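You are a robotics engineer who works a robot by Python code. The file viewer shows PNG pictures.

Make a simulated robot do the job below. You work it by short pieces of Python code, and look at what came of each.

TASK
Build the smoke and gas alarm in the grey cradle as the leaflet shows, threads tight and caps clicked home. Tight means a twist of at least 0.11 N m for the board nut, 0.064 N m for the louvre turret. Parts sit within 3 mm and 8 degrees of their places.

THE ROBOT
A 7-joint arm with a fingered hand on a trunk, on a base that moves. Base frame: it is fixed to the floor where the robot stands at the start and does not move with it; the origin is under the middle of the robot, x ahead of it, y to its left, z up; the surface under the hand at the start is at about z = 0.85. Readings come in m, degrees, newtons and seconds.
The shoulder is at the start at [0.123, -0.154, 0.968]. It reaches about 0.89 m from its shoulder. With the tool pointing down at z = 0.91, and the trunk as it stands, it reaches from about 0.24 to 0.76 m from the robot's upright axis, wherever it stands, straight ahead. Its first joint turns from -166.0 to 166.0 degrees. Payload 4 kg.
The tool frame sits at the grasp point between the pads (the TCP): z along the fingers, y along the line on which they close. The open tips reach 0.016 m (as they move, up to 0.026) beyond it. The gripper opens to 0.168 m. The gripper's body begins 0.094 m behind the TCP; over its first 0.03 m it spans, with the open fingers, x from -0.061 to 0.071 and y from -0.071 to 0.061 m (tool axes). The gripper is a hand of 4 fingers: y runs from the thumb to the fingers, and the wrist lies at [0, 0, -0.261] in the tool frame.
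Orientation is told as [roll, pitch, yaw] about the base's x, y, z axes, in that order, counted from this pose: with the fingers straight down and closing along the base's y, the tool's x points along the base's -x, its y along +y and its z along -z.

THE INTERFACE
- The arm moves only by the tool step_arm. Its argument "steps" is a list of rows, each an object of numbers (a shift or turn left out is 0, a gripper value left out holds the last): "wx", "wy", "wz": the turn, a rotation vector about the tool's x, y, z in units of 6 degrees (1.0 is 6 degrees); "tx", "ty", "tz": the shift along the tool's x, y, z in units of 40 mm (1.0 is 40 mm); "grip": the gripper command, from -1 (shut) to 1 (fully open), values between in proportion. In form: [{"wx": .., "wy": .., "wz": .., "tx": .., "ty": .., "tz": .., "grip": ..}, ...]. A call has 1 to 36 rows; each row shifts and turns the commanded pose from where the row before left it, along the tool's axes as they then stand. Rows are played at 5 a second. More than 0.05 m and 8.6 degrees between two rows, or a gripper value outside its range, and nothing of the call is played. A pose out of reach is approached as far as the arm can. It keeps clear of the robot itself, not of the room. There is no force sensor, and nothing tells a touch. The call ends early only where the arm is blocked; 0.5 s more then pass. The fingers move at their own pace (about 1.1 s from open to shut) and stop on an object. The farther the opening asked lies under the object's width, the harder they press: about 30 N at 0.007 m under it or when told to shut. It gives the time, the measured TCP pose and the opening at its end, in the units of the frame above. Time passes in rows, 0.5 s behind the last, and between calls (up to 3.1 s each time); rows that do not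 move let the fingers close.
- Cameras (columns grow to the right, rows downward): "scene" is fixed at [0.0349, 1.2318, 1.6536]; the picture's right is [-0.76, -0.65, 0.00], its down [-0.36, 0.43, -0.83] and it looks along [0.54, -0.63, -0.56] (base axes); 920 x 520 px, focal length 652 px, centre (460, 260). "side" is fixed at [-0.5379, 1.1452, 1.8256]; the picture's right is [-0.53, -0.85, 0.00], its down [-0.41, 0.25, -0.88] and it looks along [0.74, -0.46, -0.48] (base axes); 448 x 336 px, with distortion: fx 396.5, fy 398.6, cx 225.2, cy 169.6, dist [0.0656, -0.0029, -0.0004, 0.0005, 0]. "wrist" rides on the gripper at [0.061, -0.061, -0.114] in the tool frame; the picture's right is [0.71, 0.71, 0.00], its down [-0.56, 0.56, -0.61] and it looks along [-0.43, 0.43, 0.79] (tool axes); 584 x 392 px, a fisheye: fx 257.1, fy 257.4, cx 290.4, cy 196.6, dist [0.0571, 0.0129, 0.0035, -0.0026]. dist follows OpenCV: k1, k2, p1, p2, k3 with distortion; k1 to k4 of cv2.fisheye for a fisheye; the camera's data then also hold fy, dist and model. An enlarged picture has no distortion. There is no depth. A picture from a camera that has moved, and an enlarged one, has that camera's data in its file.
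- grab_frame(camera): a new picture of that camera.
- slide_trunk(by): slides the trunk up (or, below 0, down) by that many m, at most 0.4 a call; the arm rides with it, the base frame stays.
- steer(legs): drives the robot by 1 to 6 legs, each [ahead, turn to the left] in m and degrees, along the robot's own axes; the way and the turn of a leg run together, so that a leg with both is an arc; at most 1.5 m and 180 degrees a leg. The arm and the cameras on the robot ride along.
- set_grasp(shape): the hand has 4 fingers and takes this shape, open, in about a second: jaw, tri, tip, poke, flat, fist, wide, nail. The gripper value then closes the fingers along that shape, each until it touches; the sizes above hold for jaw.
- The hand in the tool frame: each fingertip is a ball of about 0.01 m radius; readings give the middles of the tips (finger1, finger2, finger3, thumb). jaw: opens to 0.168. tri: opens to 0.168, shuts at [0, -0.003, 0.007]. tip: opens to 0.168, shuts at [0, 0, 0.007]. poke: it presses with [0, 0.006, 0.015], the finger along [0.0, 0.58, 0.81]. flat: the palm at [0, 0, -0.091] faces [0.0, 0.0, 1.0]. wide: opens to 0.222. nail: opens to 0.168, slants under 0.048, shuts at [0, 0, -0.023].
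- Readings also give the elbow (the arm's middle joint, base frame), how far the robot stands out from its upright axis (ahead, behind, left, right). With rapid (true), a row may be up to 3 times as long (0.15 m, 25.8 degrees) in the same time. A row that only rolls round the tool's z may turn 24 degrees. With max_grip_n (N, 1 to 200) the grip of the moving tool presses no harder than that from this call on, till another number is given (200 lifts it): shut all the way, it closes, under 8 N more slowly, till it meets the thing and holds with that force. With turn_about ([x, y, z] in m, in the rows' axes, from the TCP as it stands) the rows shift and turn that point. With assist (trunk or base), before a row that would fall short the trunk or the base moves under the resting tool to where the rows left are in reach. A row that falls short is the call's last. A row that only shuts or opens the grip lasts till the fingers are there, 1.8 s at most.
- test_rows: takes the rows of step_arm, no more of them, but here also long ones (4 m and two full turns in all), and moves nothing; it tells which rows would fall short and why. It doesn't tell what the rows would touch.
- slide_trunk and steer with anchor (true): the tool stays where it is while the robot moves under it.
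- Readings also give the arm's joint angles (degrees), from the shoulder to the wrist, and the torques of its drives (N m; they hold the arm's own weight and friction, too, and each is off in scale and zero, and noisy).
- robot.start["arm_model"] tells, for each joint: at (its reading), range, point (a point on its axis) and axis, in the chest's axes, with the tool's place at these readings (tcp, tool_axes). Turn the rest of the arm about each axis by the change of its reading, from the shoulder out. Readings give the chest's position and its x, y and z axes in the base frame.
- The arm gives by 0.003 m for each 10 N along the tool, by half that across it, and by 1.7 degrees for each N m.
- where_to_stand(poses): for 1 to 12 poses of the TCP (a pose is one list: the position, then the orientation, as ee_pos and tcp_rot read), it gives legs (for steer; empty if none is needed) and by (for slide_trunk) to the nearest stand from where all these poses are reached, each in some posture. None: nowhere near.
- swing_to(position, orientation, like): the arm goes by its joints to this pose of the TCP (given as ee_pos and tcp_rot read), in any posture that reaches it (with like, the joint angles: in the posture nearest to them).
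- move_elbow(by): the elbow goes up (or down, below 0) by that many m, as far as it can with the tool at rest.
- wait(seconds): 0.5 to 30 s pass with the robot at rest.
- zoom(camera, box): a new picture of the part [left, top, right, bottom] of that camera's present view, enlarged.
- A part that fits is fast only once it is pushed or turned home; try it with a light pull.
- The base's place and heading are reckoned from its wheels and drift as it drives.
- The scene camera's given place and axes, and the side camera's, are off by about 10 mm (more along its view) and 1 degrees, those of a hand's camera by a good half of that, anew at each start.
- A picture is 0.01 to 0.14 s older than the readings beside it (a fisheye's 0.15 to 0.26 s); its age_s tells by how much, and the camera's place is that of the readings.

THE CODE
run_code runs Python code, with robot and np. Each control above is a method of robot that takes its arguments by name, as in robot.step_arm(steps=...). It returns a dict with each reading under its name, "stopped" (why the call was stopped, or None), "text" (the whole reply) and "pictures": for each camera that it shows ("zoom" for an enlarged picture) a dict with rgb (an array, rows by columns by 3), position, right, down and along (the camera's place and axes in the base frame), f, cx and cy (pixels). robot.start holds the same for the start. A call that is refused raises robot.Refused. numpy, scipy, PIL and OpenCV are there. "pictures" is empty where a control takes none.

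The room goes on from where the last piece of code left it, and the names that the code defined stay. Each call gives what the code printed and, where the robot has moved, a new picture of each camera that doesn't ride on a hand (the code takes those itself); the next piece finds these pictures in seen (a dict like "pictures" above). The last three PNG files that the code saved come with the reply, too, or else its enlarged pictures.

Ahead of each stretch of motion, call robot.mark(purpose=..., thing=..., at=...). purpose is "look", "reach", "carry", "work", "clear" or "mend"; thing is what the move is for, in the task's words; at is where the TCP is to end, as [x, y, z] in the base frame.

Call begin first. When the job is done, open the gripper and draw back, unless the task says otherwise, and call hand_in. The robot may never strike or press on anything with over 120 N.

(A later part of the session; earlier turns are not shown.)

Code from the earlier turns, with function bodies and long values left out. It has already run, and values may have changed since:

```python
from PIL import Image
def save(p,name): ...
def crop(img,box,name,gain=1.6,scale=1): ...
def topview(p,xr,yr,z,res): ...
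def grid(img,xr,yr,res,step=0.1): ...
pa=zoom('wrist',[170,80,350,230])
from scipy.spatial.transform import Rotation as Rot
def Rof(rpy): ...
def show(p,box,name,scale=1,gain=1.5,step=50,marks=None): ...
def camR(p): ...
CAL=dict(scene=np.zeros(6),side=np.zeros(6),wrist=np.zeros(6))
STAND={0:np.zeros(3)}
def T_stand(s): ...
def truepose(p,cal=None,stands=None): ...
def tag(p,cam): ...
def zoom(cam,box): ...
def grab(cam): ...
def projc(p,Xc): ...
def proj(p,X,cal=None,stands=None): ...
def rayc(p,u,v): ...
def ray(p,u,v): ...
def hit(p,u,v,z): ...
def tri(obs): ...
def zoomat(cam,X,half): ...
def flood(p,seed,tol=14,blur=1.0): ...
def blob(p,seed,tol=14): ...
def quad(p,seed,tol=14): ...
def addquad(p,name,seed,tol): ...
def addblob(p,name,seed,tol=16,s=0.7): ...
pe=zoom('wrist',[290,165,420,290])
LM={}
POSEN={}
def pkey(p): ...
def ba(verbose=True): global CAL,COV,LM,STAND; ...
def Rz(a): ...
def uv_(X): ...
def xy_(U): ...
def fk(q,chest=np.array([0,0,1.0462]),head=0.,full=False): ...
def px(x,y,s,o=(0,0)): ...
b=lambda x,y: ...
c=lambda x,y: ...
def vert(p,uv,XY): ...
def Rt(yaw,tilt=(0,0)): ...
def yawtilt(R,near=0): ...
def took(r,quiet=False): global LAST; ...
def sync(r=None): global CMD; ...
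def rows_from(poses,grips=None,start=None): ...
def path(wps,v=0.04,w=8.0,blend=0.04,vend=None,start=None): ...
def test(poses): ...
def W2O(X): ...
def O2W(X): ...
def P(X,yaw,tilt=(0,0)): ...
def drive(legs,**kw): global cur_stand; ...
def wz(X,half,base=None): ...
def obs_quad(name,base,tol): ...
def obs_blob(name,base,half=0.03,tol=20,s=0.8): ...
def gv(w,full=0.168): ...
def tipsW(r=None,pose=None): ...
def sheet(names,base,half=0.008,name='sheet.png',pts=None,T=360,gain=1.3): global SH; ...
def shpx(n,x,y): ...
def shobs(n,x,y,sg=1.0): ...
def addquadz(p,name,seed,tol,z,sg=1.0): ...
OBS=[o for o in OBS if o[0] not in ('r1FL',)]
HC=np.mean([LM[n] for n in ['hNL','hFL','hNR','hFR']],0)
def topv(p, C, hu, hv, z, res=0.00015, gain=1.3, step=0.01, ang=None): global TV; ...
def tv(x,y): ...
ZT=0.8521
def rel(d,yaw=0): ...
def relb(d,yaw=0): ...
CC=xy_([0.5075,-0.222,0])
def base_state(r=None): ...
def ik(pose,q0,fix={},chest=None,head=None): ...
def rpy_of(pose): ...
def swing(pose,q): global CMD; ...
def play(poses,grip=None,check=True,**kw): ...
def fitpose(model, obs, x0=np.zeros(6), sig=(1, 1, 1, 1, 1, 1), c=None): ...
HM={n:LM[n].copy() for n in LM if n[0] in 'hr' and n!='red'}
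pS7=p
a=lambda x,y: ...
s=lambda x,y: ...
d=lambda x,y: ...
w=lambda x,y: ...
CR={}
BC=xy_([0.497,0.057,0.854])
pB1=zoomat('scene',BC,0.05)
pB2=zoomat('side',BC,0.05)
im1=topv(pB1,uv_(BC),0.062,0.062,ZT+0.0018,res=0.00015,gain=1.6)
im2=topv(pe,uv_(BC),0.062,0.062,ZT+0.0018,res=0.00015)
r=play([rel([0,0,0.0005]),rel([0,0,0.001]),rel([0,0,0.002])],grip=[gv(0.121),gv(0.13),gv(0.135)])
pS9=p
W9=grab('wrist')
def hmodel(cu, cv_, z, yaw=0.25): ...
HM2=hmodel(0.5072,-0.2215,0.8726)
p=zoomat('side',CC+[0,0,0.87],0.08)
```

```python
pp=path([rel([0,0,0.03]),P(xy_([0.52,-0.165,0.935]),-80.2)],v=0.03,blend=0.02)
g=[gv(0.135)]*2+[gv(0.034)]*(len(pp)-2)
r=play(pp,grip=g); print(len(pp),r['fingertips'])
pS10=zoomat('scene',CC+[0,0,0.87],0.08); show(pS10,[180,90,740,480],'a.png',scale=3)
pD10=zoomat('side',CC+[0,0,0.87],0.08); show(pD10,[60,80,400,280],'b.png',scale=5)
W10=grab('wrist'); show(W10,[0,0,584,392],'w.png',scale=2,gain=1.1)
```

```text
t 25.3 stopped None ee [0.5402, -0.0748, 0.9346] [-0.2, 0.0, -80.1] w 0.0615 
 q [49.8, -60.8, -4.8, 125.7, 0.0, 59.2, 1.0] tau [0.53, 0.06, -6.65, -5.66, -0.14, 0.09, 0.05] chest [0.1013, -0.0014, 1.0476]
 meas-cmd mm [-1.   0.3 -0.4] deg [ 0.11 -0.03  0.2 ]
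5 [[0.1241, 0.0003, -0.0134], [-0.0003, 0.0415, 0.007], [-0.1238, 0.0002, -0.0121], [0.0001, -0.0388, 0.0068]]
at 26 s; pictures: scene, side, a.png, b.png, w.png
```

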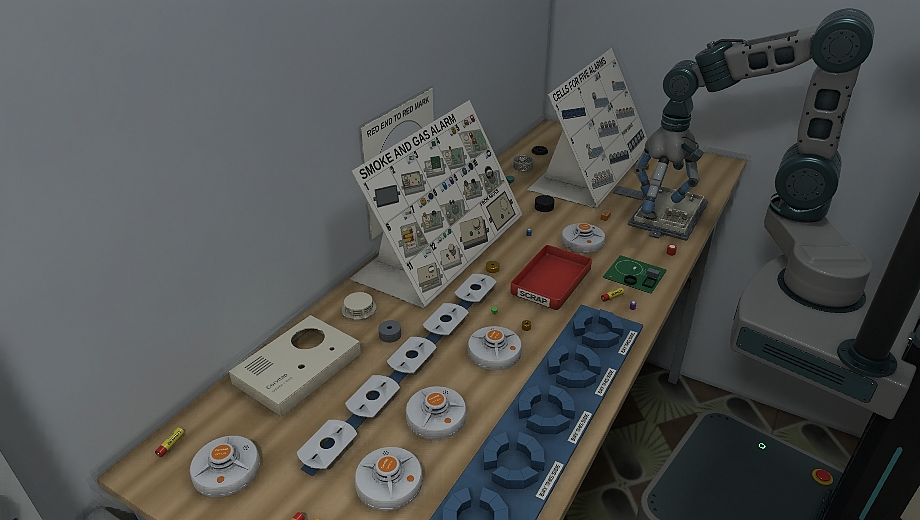

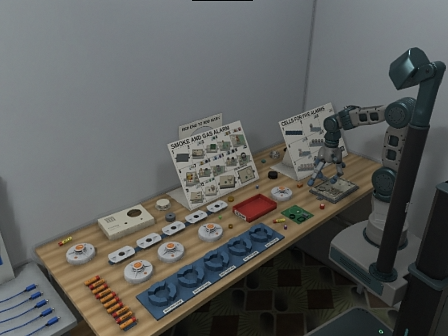

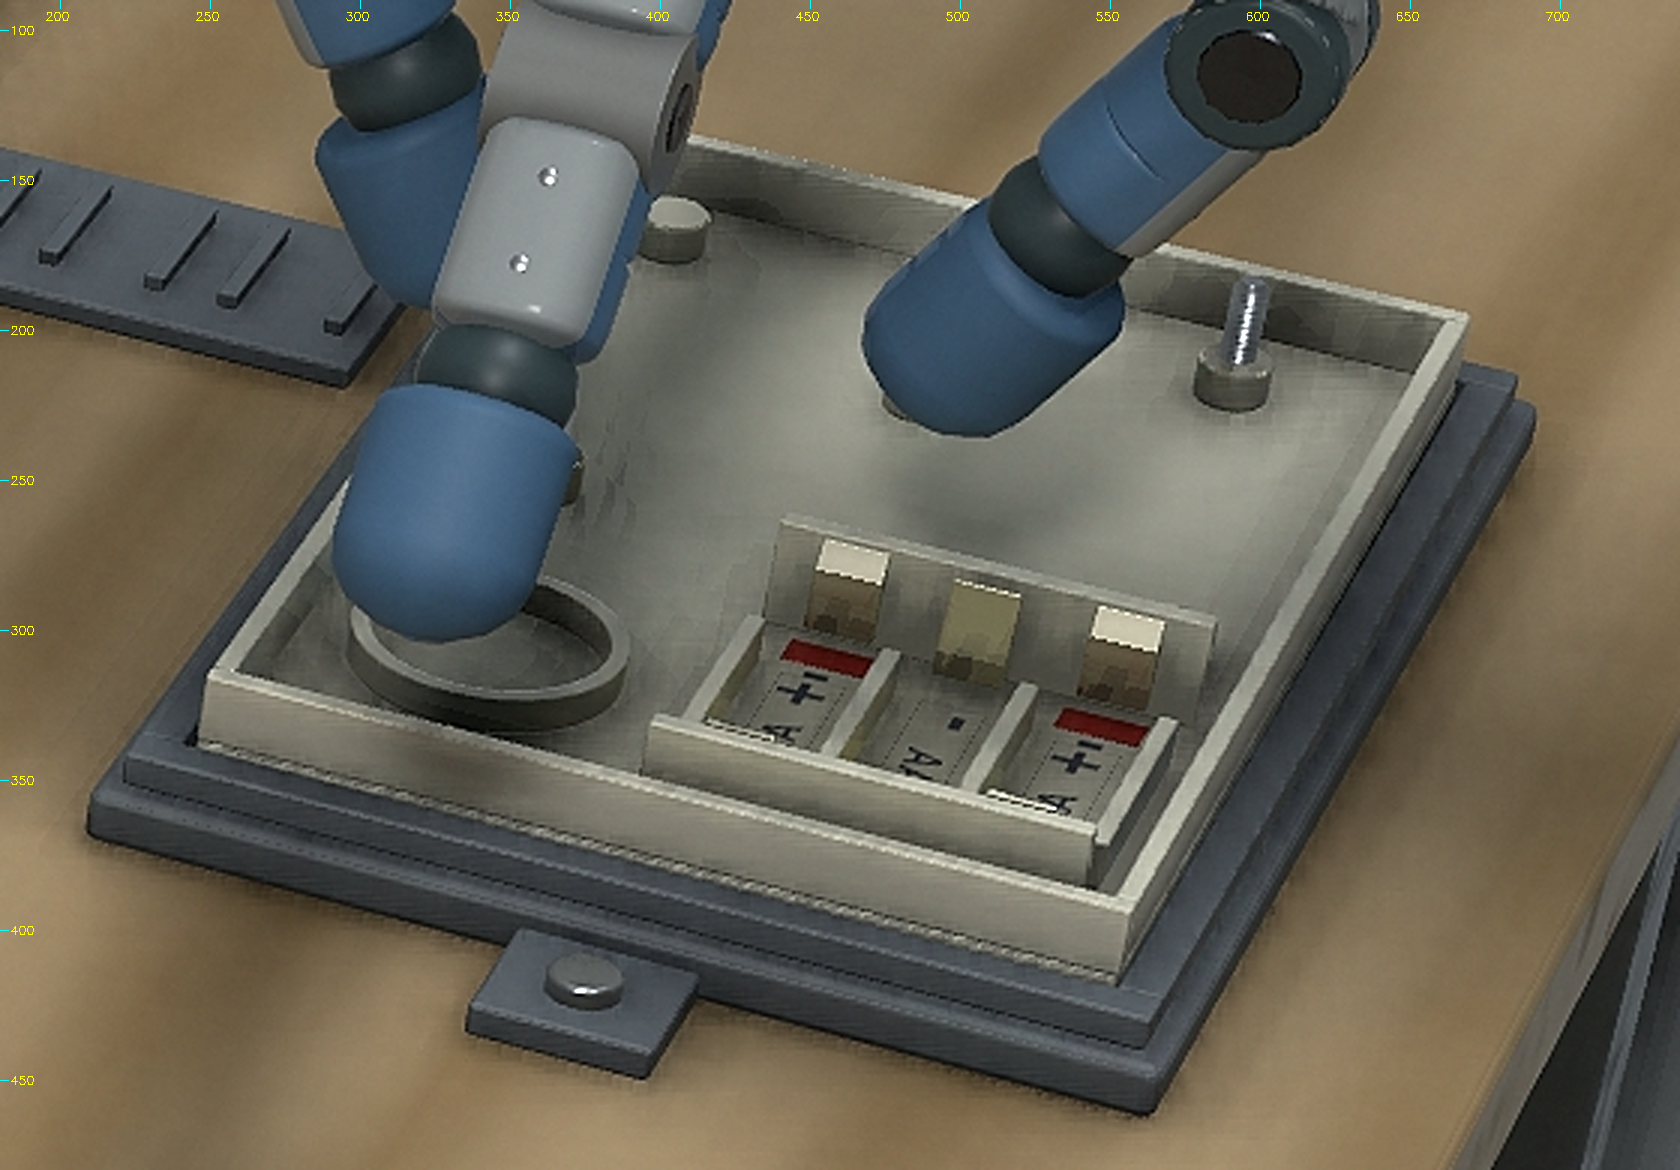

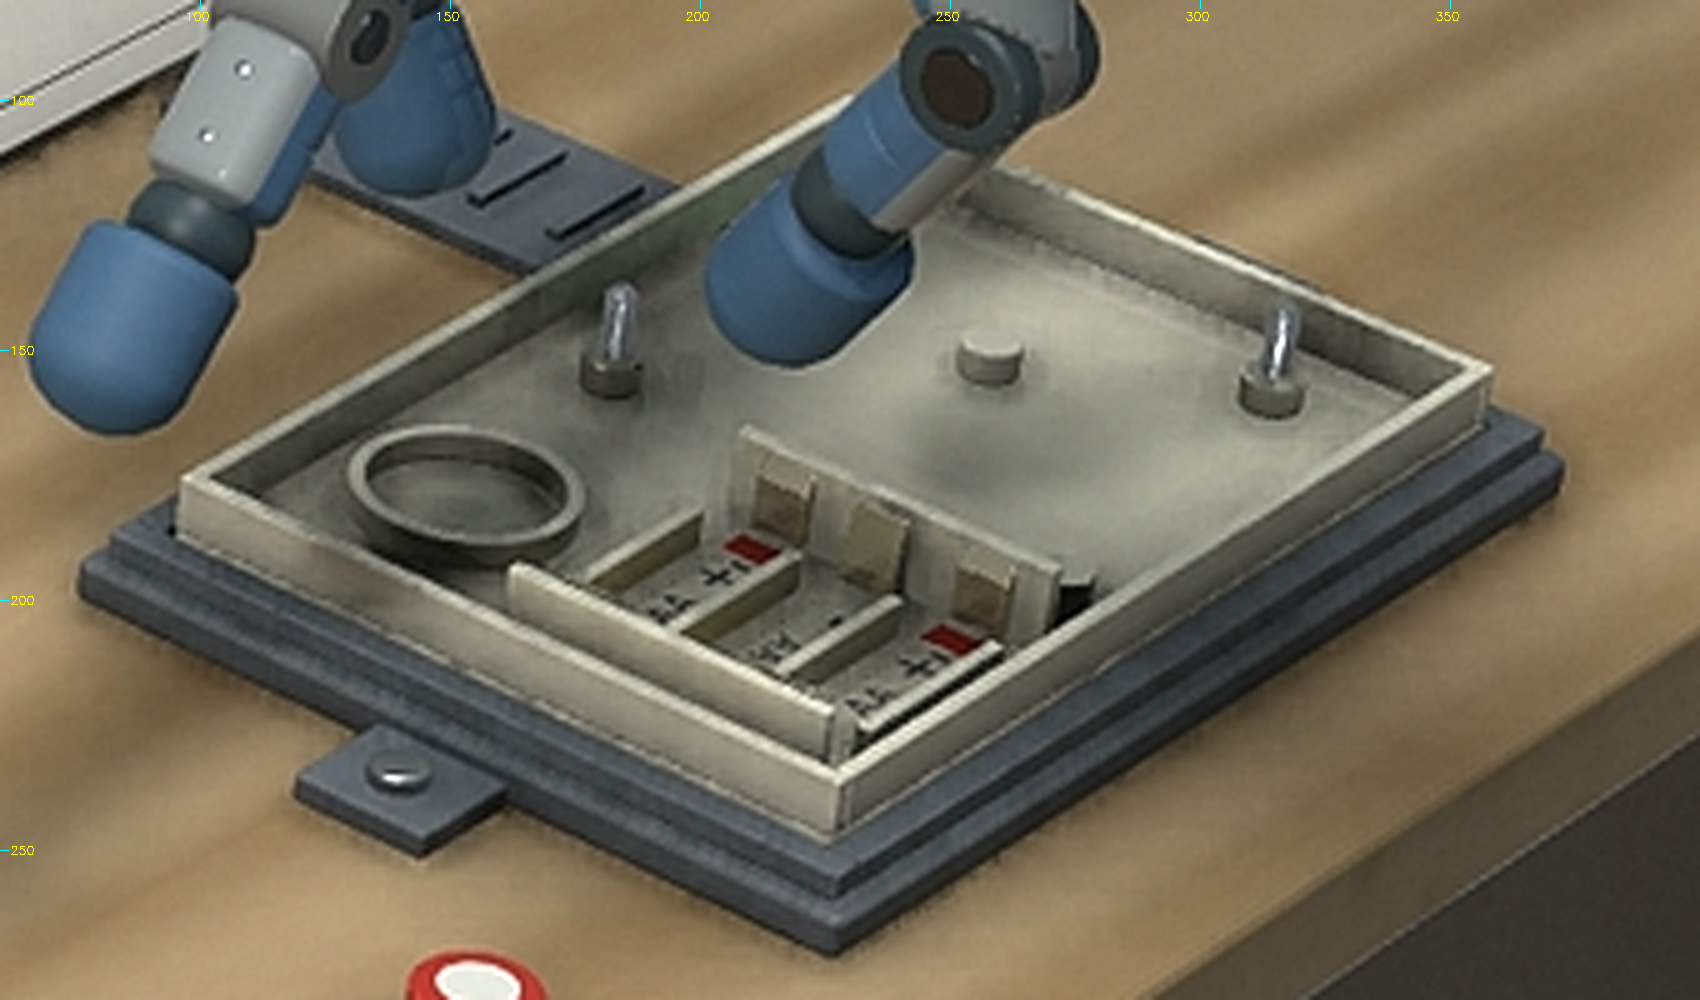

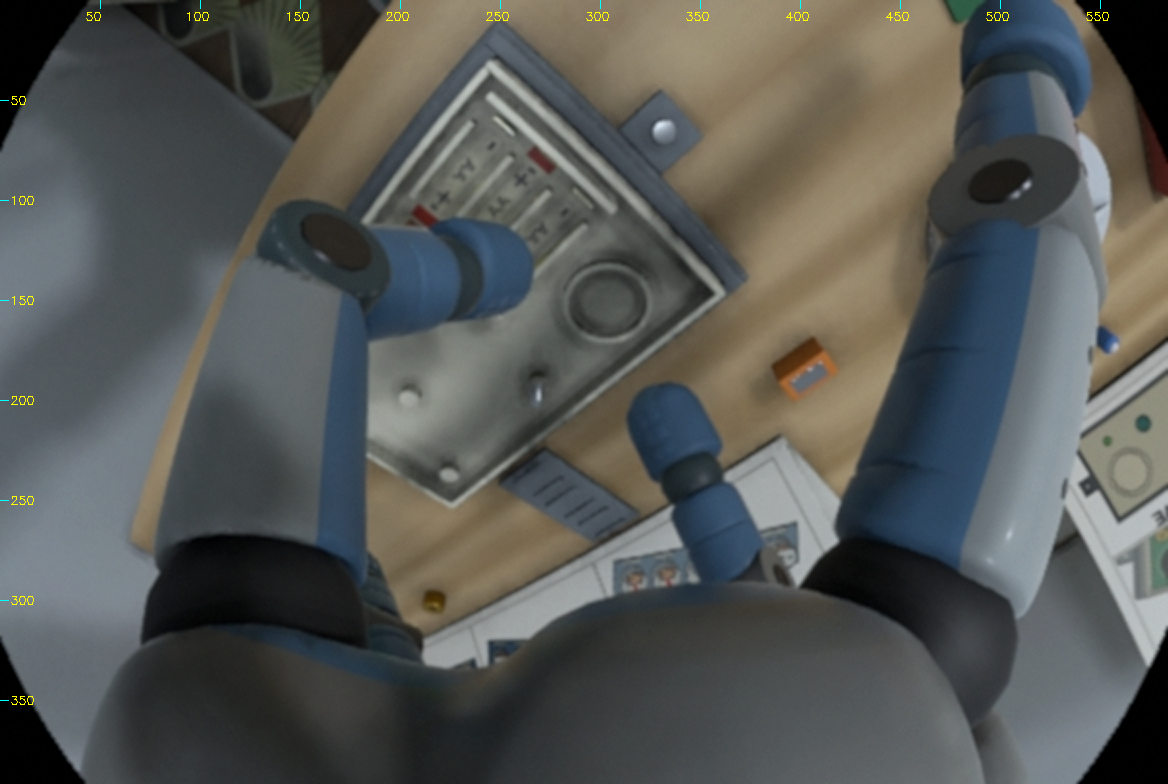

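```python
W10=grab('wrist')
PT={'HFL':HM2['hNR']+[0,0,.001],'HNL':HM2['hFR']+[0,0,.001],'HFR':HM2['hNL']+[0,0,.001],'N1':LM['N1'],'L2BL':LM['L2BL'],'outFL':CR['outFL'],'outNL':CR['outNL'],'tabF':CR['tabF'],'tabN':CR['tabN'],'R2a':HM2['r2NL'],'R2b':HM2['r2FL'],'R2c':HM2['r2FR']}
sheet(list(PT),W10,pts=PT,half=0.006)
```

```text
at 26 s; pictures: sheet.png
```

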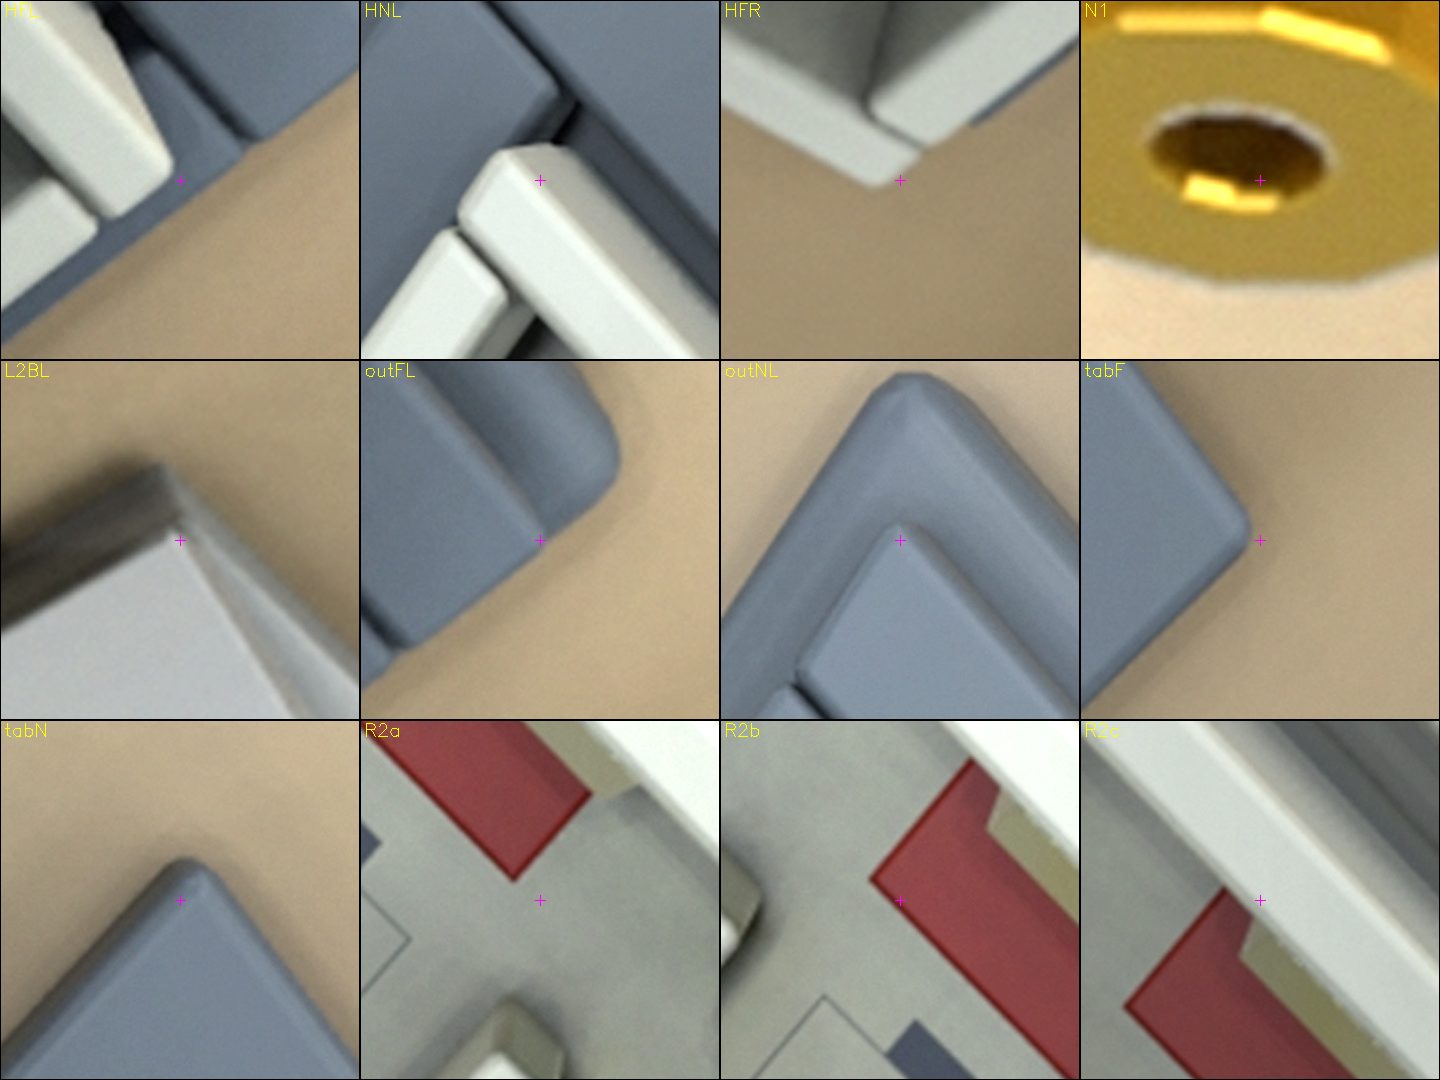

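```python
def truepose(p,cal=None,stands=None):
    own=cal is None
    cal=cal or CAL; stands=stands or STAND
    c=cal[p['cam']]; R=p['R0']; o=np.array(p['position'],float)
    if own and p['cam']=='wrist': c=c+POSEN.get(pkey(p),0)
    o=o+R@c[:3]; R=R@Rot.from_rotvec(c[3:]).as_matrix()
    if p['cam']=='wrist':
        Rs,ts=T_stand(stands[p['stand']]); o=Rs@o+ts; R=Rs@R
    return o,R
for n,xy in dict(HFL=(175,167),HNL=(505,146),HFR=(875,191),N1=(1238,156),L2BL=(175,530),outFL=(548,543),outNL=(900,520)).items(): shobs(n,*xy,sg=2 if n[0] in 'Lo' else 1.3)
a=lambda x,y:px(x,y,3,(180,90)); b=lambda x,y:px(x,y,5,(60,80))
for n,s_,d_ in [('HFL',(207,673),(180,477)),('HNL',(1134,903),(838,780)),('HNR',(1469,315),(1494,369))]:
    OBS.append((n,pS10,a(*s_),.8)); OBS.append((n,pD10,b(*d_),.6))
OBS.append(('HFR',pS9,px(610,207,3,(180,60)),.8))
OBS+= [('outNL',pS10,a(1150,1013),1.2),('outFL',pS10,a(124,750),1.2),('outNL',pa,px(1017,691,2),1.5),('outFL',pa,px(735,997,2),1.5)]
ba()
for n in ['HFL','HNL','HFR','HNR','outFL','outNL','gFL','yNL','N1','hNL']: print(n,uv_(LM[n]).round(4))
```

```text
scene [ 8.9  1.3 -7.2] [-0.36 -0.57  0.32] +- [3.8 2.  4.1] [0.08 0.13 0.11]
side [-0.4  0.  -2. ] [0.18 0.26 0.19] +- [4.2 2.7 4.9] [0.1  0.13 0.1 ]
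wrist [-0.2  6.8  4.7] [ 0.22 -0.02 -0.  ] +- [0.7 0.9 1. ] [0.07 0.11 0.12]
stand 1 [-0.4  1. ] 0.02
rms 0.43 bad []
known [-0.8 -0.2  0.1 -0.3  0.5 -0.1 -0.2  0.2 -0.5 -0.1  0.6 -0.   0.3  0.2]
pose noise [[-0.11, 0.54, -0.6, 0.0, -0.03, -0.01], [-0.09, -0.31, 0.34, 0.02, -0.01, -0.04], [0.14, 0.25, 0.15, -0.01, 0.01, -0.02], [0.06, -0.3, 0.17, -0.04, 0.03, 0.14], [0.18, -0.05, -0.17, 0.02, 0.01, -0.04], [-0.18, 0.06, 0.13, 0.01, -0.0, 0.01]]
HFL [ 0.5664 -0.1313  0.8748]
HNL [ 0.4469 -0.1321  0.8759]
HFR [ 0.568  -0.3117  0.8739]
HNR [ 0.4488 -0.3119  0.8741]
outFL [ 0.5737 -0.1246  0.8644]
outNL [ 0.4408 -0.1248  0.8652]
gFL [ 0.5584 -0.2121  0.8597]
yNL [ 0.4568 -0.1414  0.8599]
N1 [ 0.6338 -0.4363  0.8637]
hNL [ 0.4668 -0.41    0.8652]
at 26 s; pictures: none, as the robot has not moved
```

```python
a7=lambda x,y:px(x,y,3,(180,60))
for t_,b_ in [((185,693),(172,781)),((1109,919),(1093,1015))]:
    X=hit(pS7,*a7(*t_),0.887); print('housing h',0.887-vert(pS7,a7(*b_),X))
X=LM['outNL']; print('rim outer',vert(pS10,a(1150,1013),X)-vert(pS10,a(1146,1047),X))
X=hit(pS10,*a(1157,1075),0.8597); print('plate',0.8597-vert(pS10,a(1152,1115),X))
p=zoomat('scene',LM['HNL'],0.01); u=proj(p,LM['HNL']); im1=show(p,[u[0]-50,u[1]-40,u[0]+50,u[1]+80],None,scale=8,step=10,gain=1.7)
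u=proj(pS7,xy_([0.4513,-0.13,0.887])); im2=show(pS7,[u[0]-50,u[1]-40,u[0]+50,u[1]+80],None,scale=8,step=10,gain=1.7)
Image.fromarray(np.hstack([im1,im2])).save('a.png')
p=wz(xy_([0.5,-0.13,0.868]),0.02,W10); show(p,[0,0,584,584],'b.png',scale=2,gain=1.3)
```

```text
housing h 0.013197206740737877
housing h 0.014027156565456611
rim outer 0.004967640494139225
plate 0.005867465163472918
at 26 s; pictures: a.png, b.png
```

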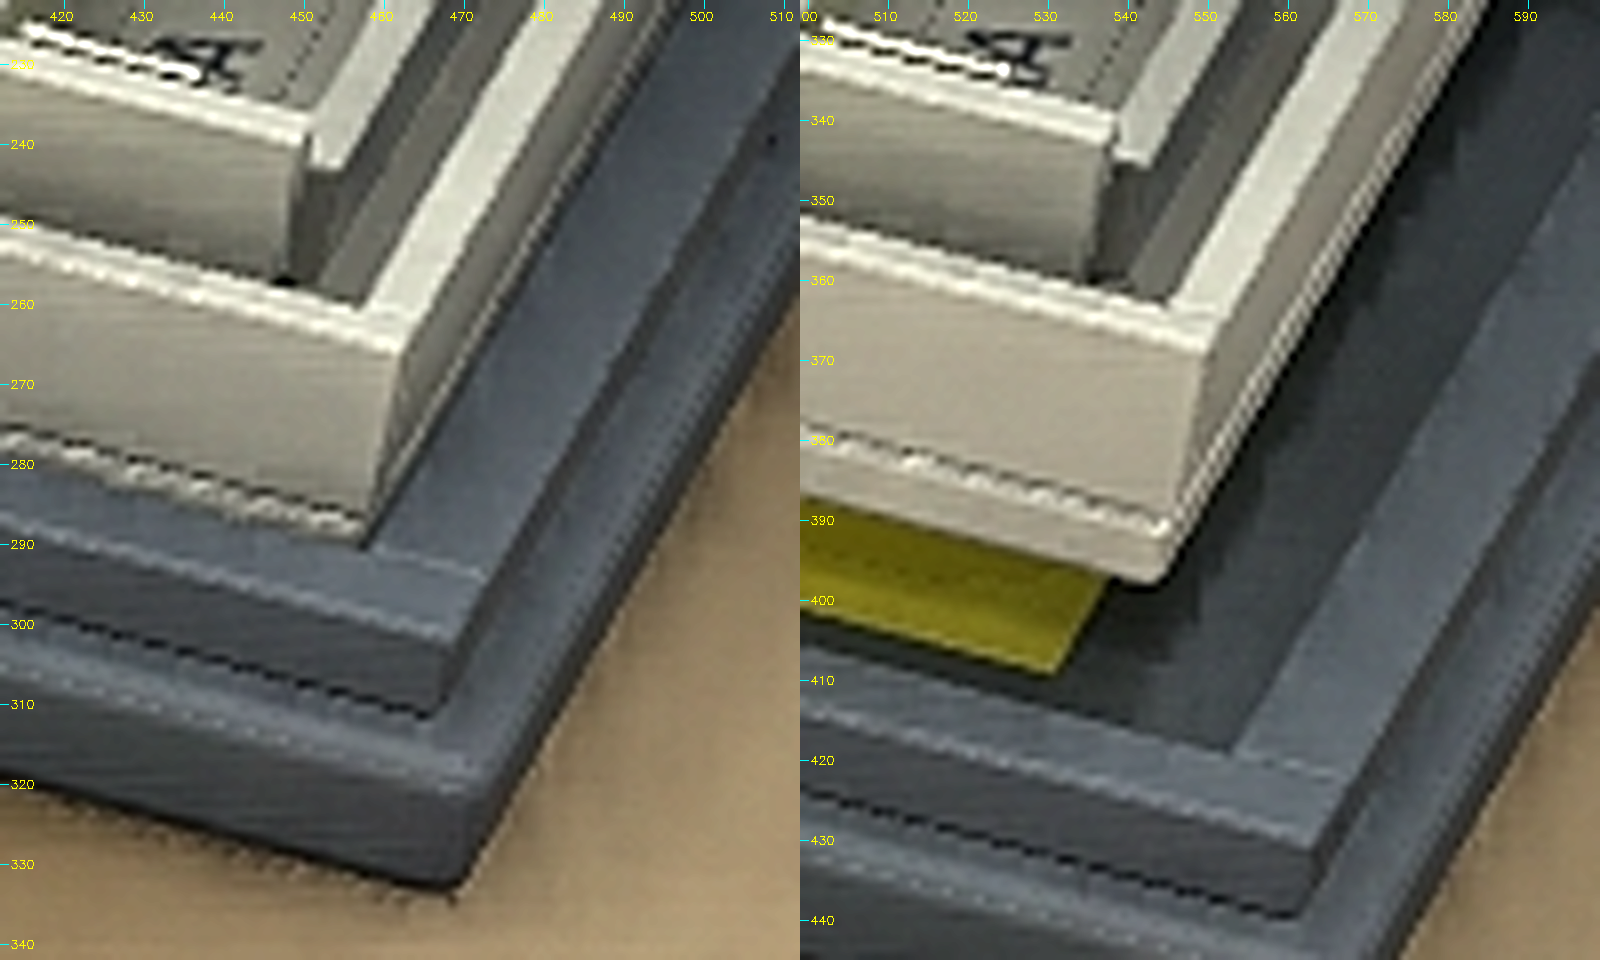

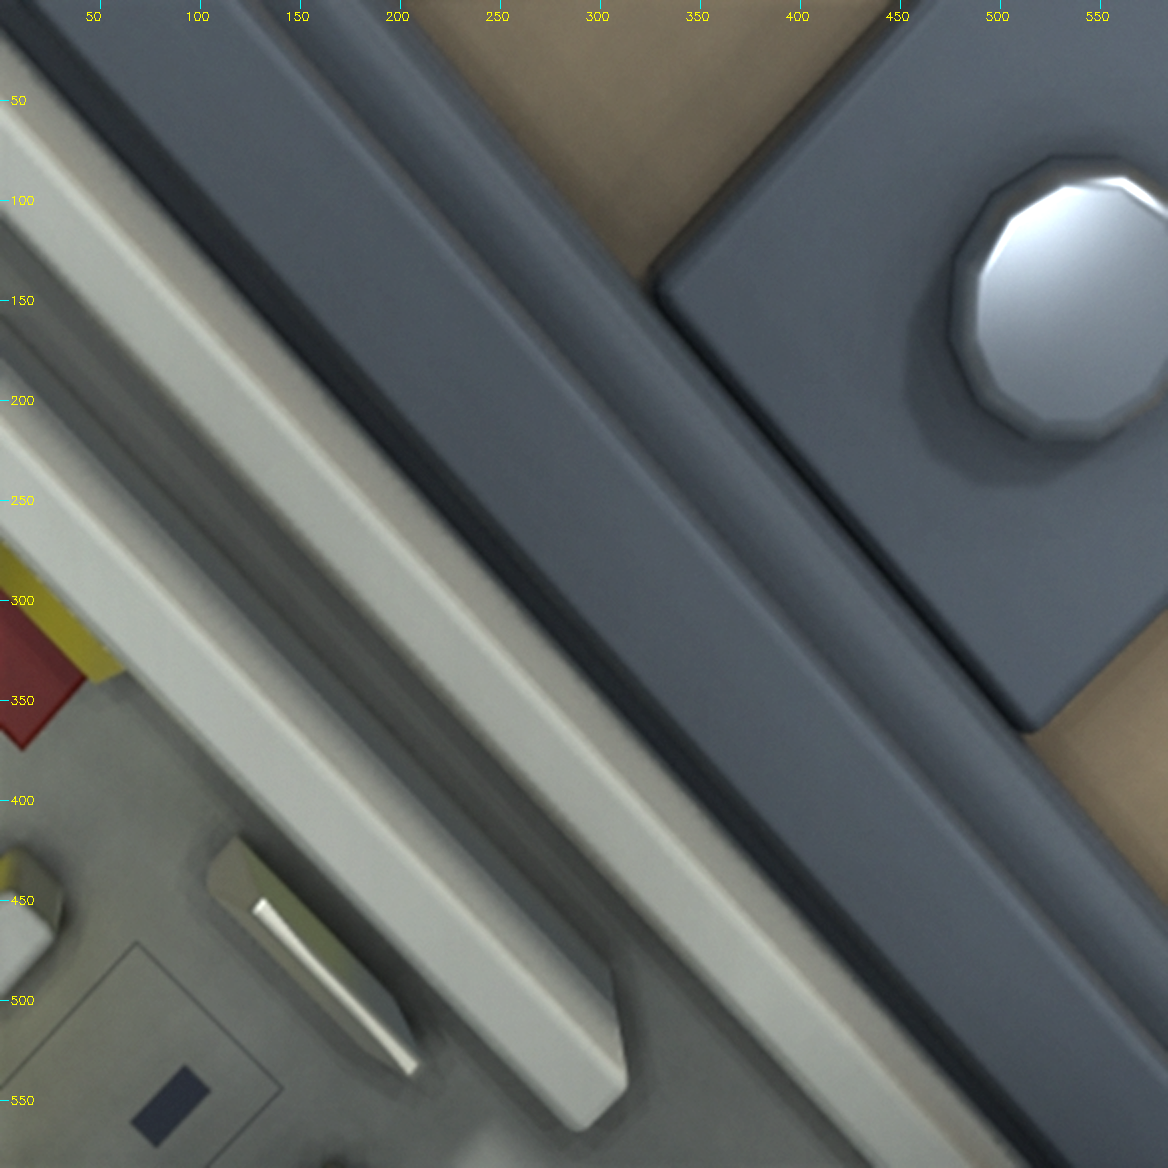

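```python
ZT=0.8515
RL=xy_([0.464,0.0495,0.8632])
robot.mark(purpose='reach',thing='circuit board',at=[RL[0],RL[1],0.87])
r=play(path([P([RL[0]+0.005,RL[1]-0.01,0.93],-78),P([RL[0],RL[1],0.897],-77.2)],blend=0.03),grip=gv(0.036)); print(r['fingertips'])
W11=grab('wrist'); show(W11,[0,0,584,392],'w.png',scale=2,gain=1.1)
pB3=wz(BC,0.075,W11); Image.fromarray(topv(pB3,uv_(BC),0.062,0.062,ZT+0.0018,res=0.00012)).save('c.png')
p=zoomat('scene',RL+[0,0,0.02],0.06); show(p,[0,0,920,520],'a.png',scale=2,marks=proj(p,tipsW()))
```

```text
t 27.9 stopped None ee [0.4486, 0.127, 0.8966] [0.2, 0.0, -77.1] w 0.0351 
 q [23.4, -78.6, -9.6, 139.2, 0.2, 50.3, 42.2] tau [0.6, 0.48, -4.44, -5.43, -0.11, 0.04, -0.03] chest [0.101, -0.0014, 1.0476]
 meas-cmd mm [-0.6  0.4 -0.4] deg [ 0.12  0.04 -0.19]
[[0.1253, 0.0003, -0.0126], [0.0005, 0.0265, 0.0068], [-0.1238, 0.0002, -0.0121], [-0.0003, -0.0266, 0.0066]]
at 28 s; pictures: scene, side, w.png, c.png, a.png
```

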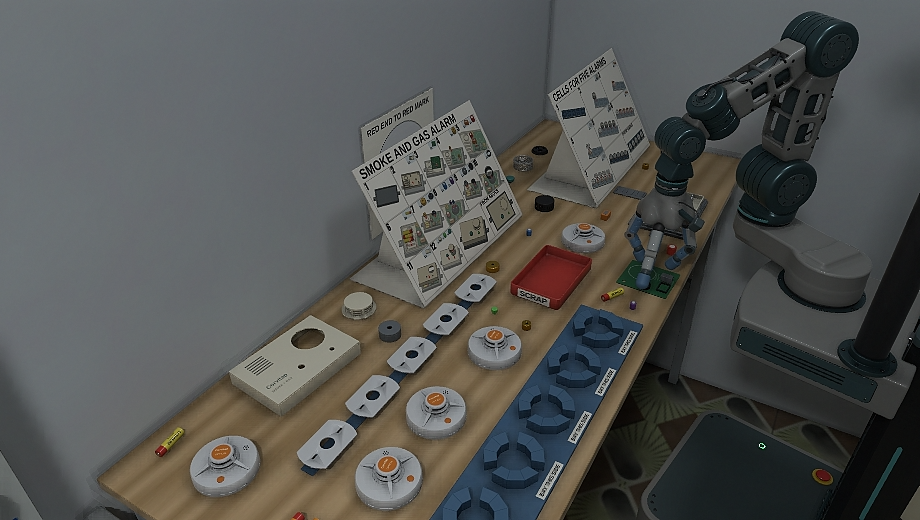

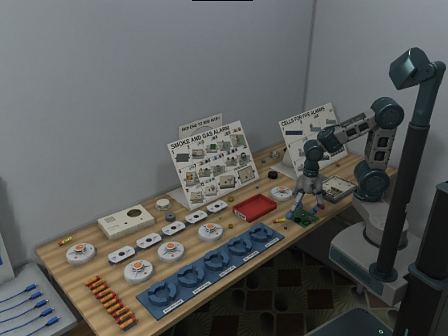

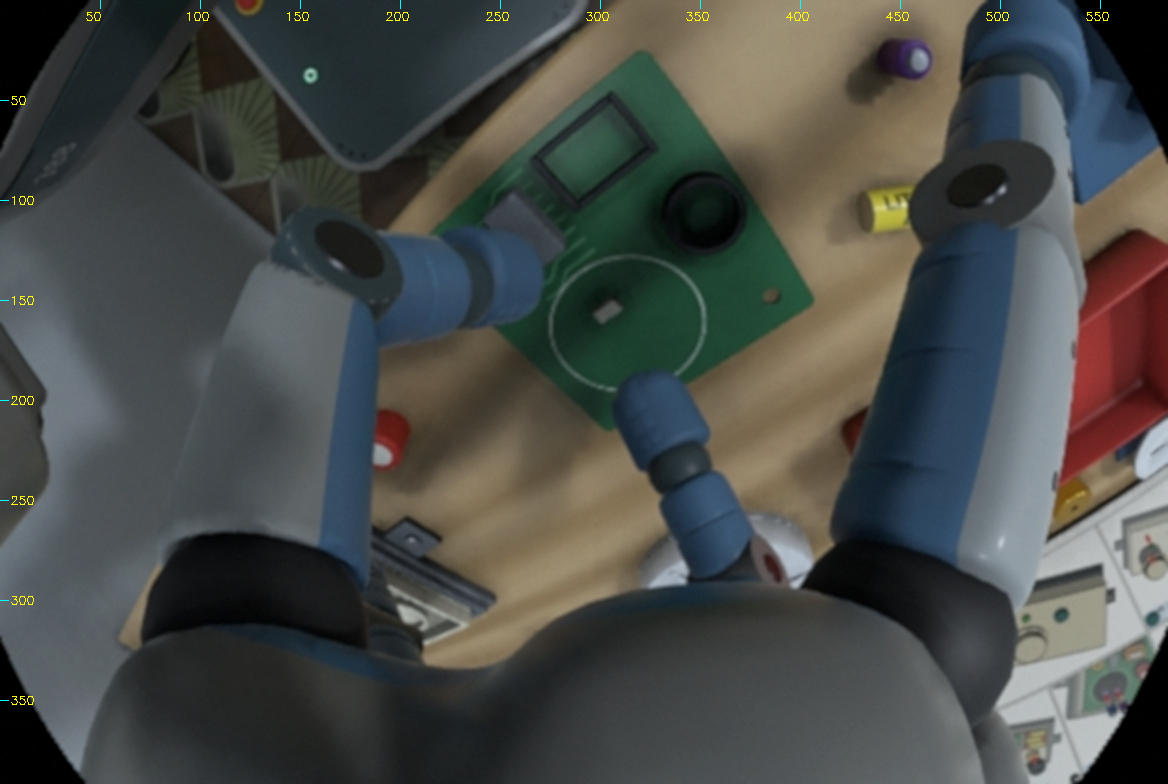

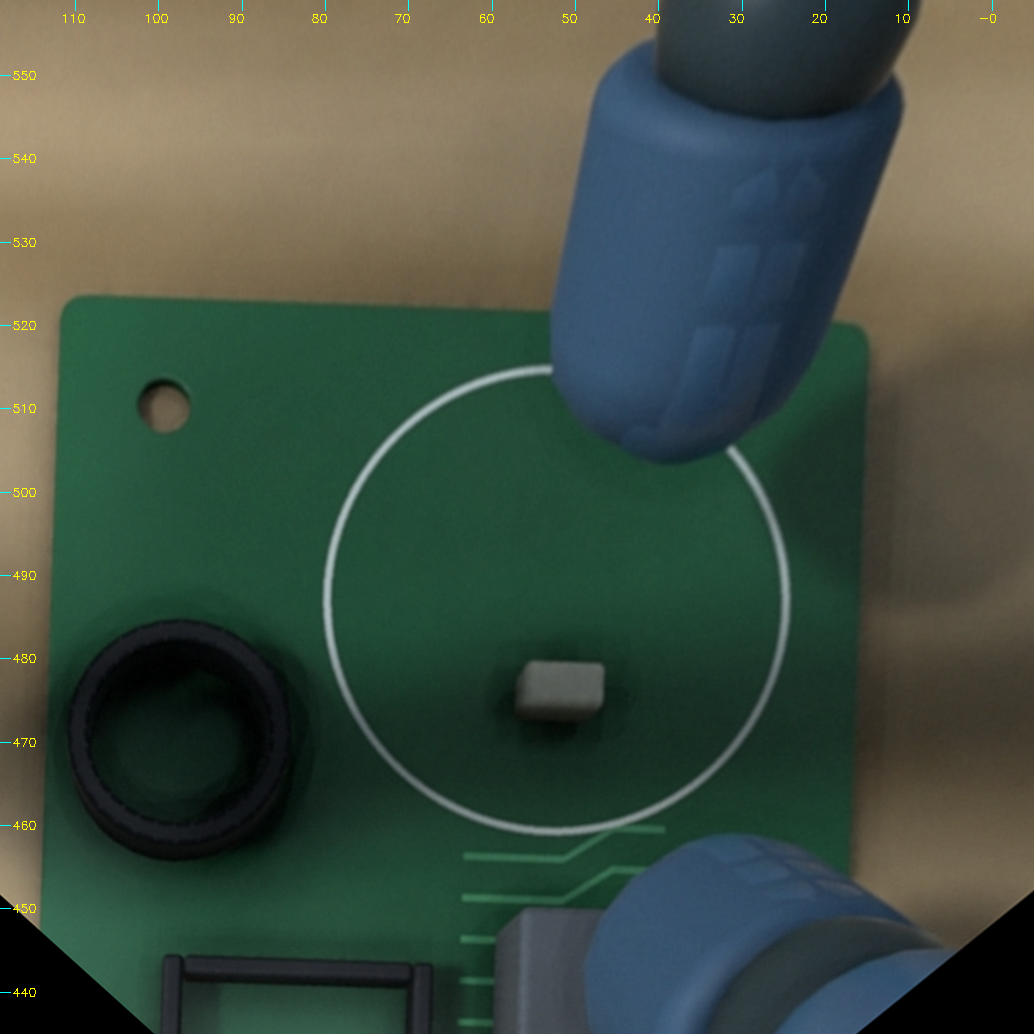

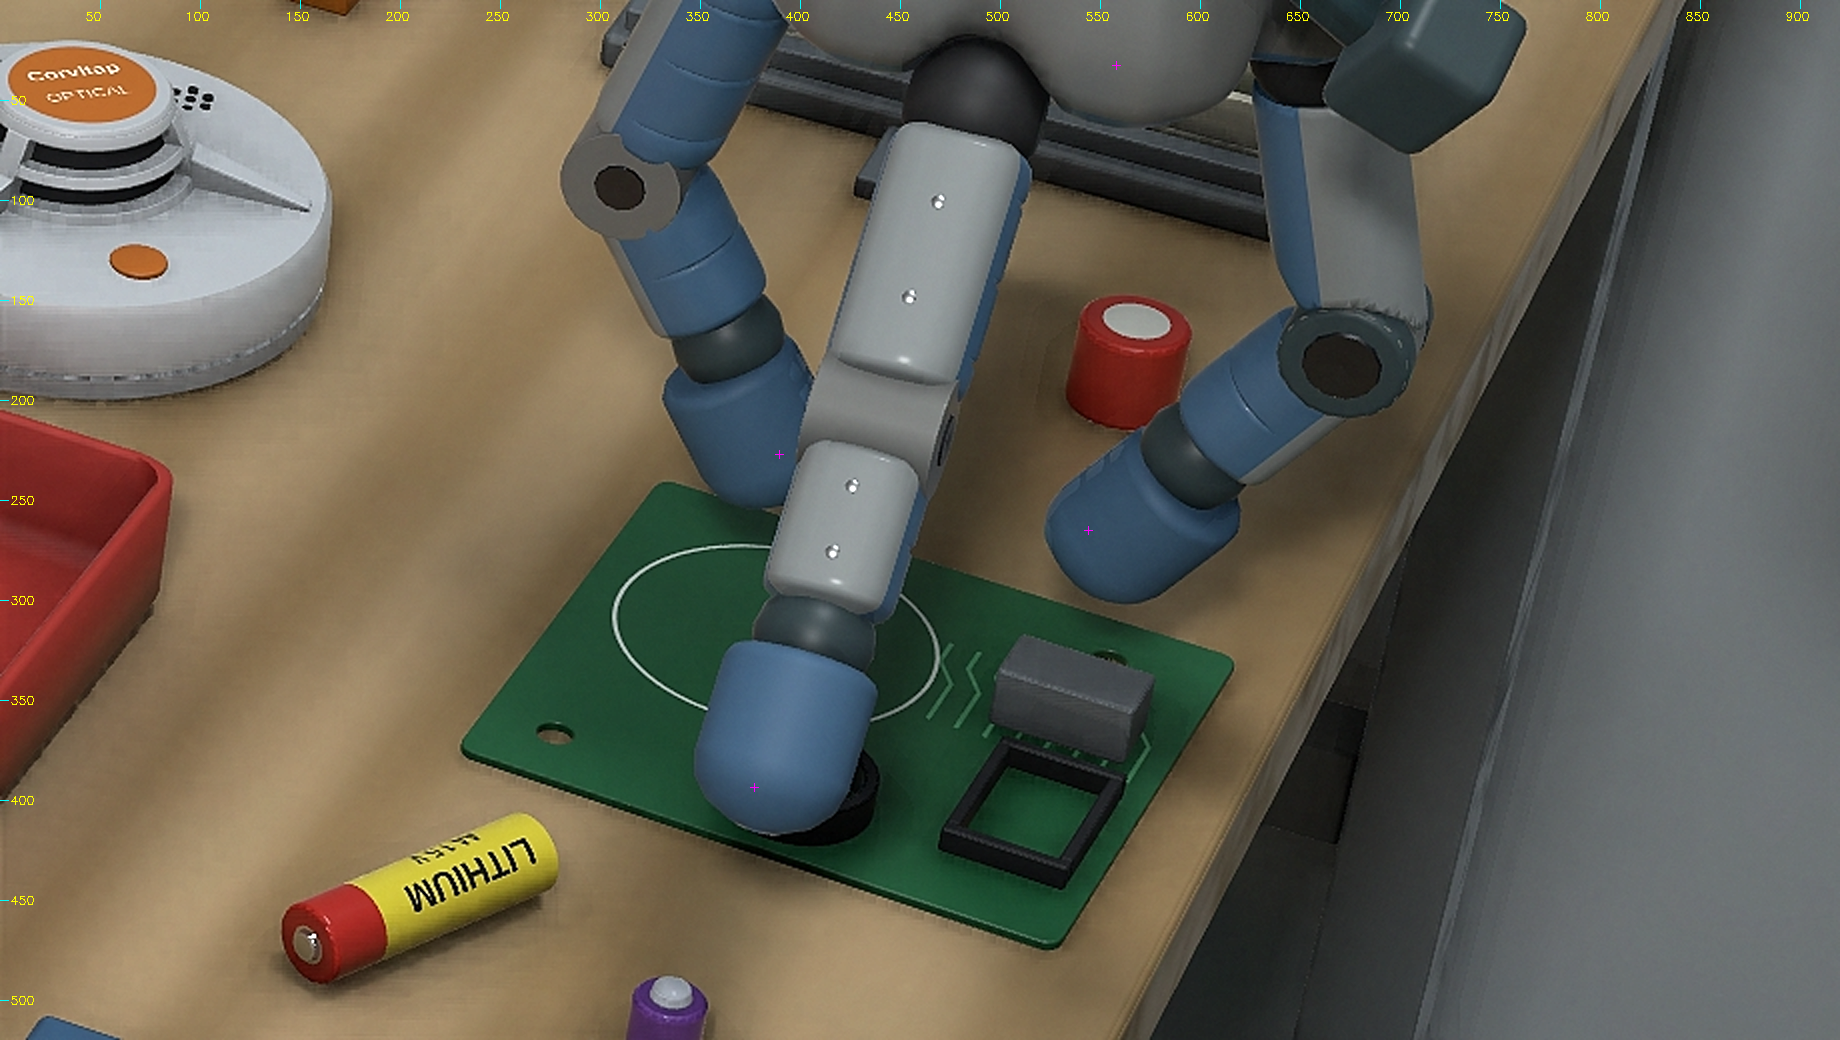

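```python
RL=xy_([0.4352,0.0535,0.8643])
robot.mark(purpose='reach',thing='circuit board',at=[RL[0],RL[1],0.871])
r=play(path([P([RL[0],RL[1],0.888],-82.2),P([RL[0],RL[1],0.8712],-82.2)],v=0.014,blend=0.008),grip=gv(0.034)); print(r['fingertips'])
W12=grab('wrist')
pB4=wz(RL+[0.02,0.01,0],0.07,W12); show(pB4,[0,0,584,584],'w.png',scale=2,gain=1.3,marks=proj(pB4,tipsW()))
p=zoomat('scene',RL,0.06); show(p,[260,100,660,400],'a.png',scale=4,marks=proj(p,tipsW()))
p=zoomat('side',RL,0.06); show(p,[130,90,330,240],'b.png',scale=6,marks=proj(p,tipsW()))
```

```text
t 29.4 stopped None ee [0.4212, 0.1267, 0.8715] [-0.1, -0.1, -82.2] w 0.0337 
 q [21.3, -82.2, -10.1, 146.0, 0.0, 44.2, 53.0] tau [0.41, 0.28, -4.2, -5.05, 0.0, 0.04, -0.06] chest [0.1013, -0.0011, 1.0476]
 meas-cmd mm [1.1 1.  0.3] deg [ 0.02 -0.11  0.09]
[[0.1253, 0.0003, -0.0126], [-0.0002, 0.026, 0.007], [-0.1238, 0.0002, -0.0121], [0.0, -0.0265, 0.0069]]
at 29 s; pictures: scene, side, w.png, a.png, b.png
```

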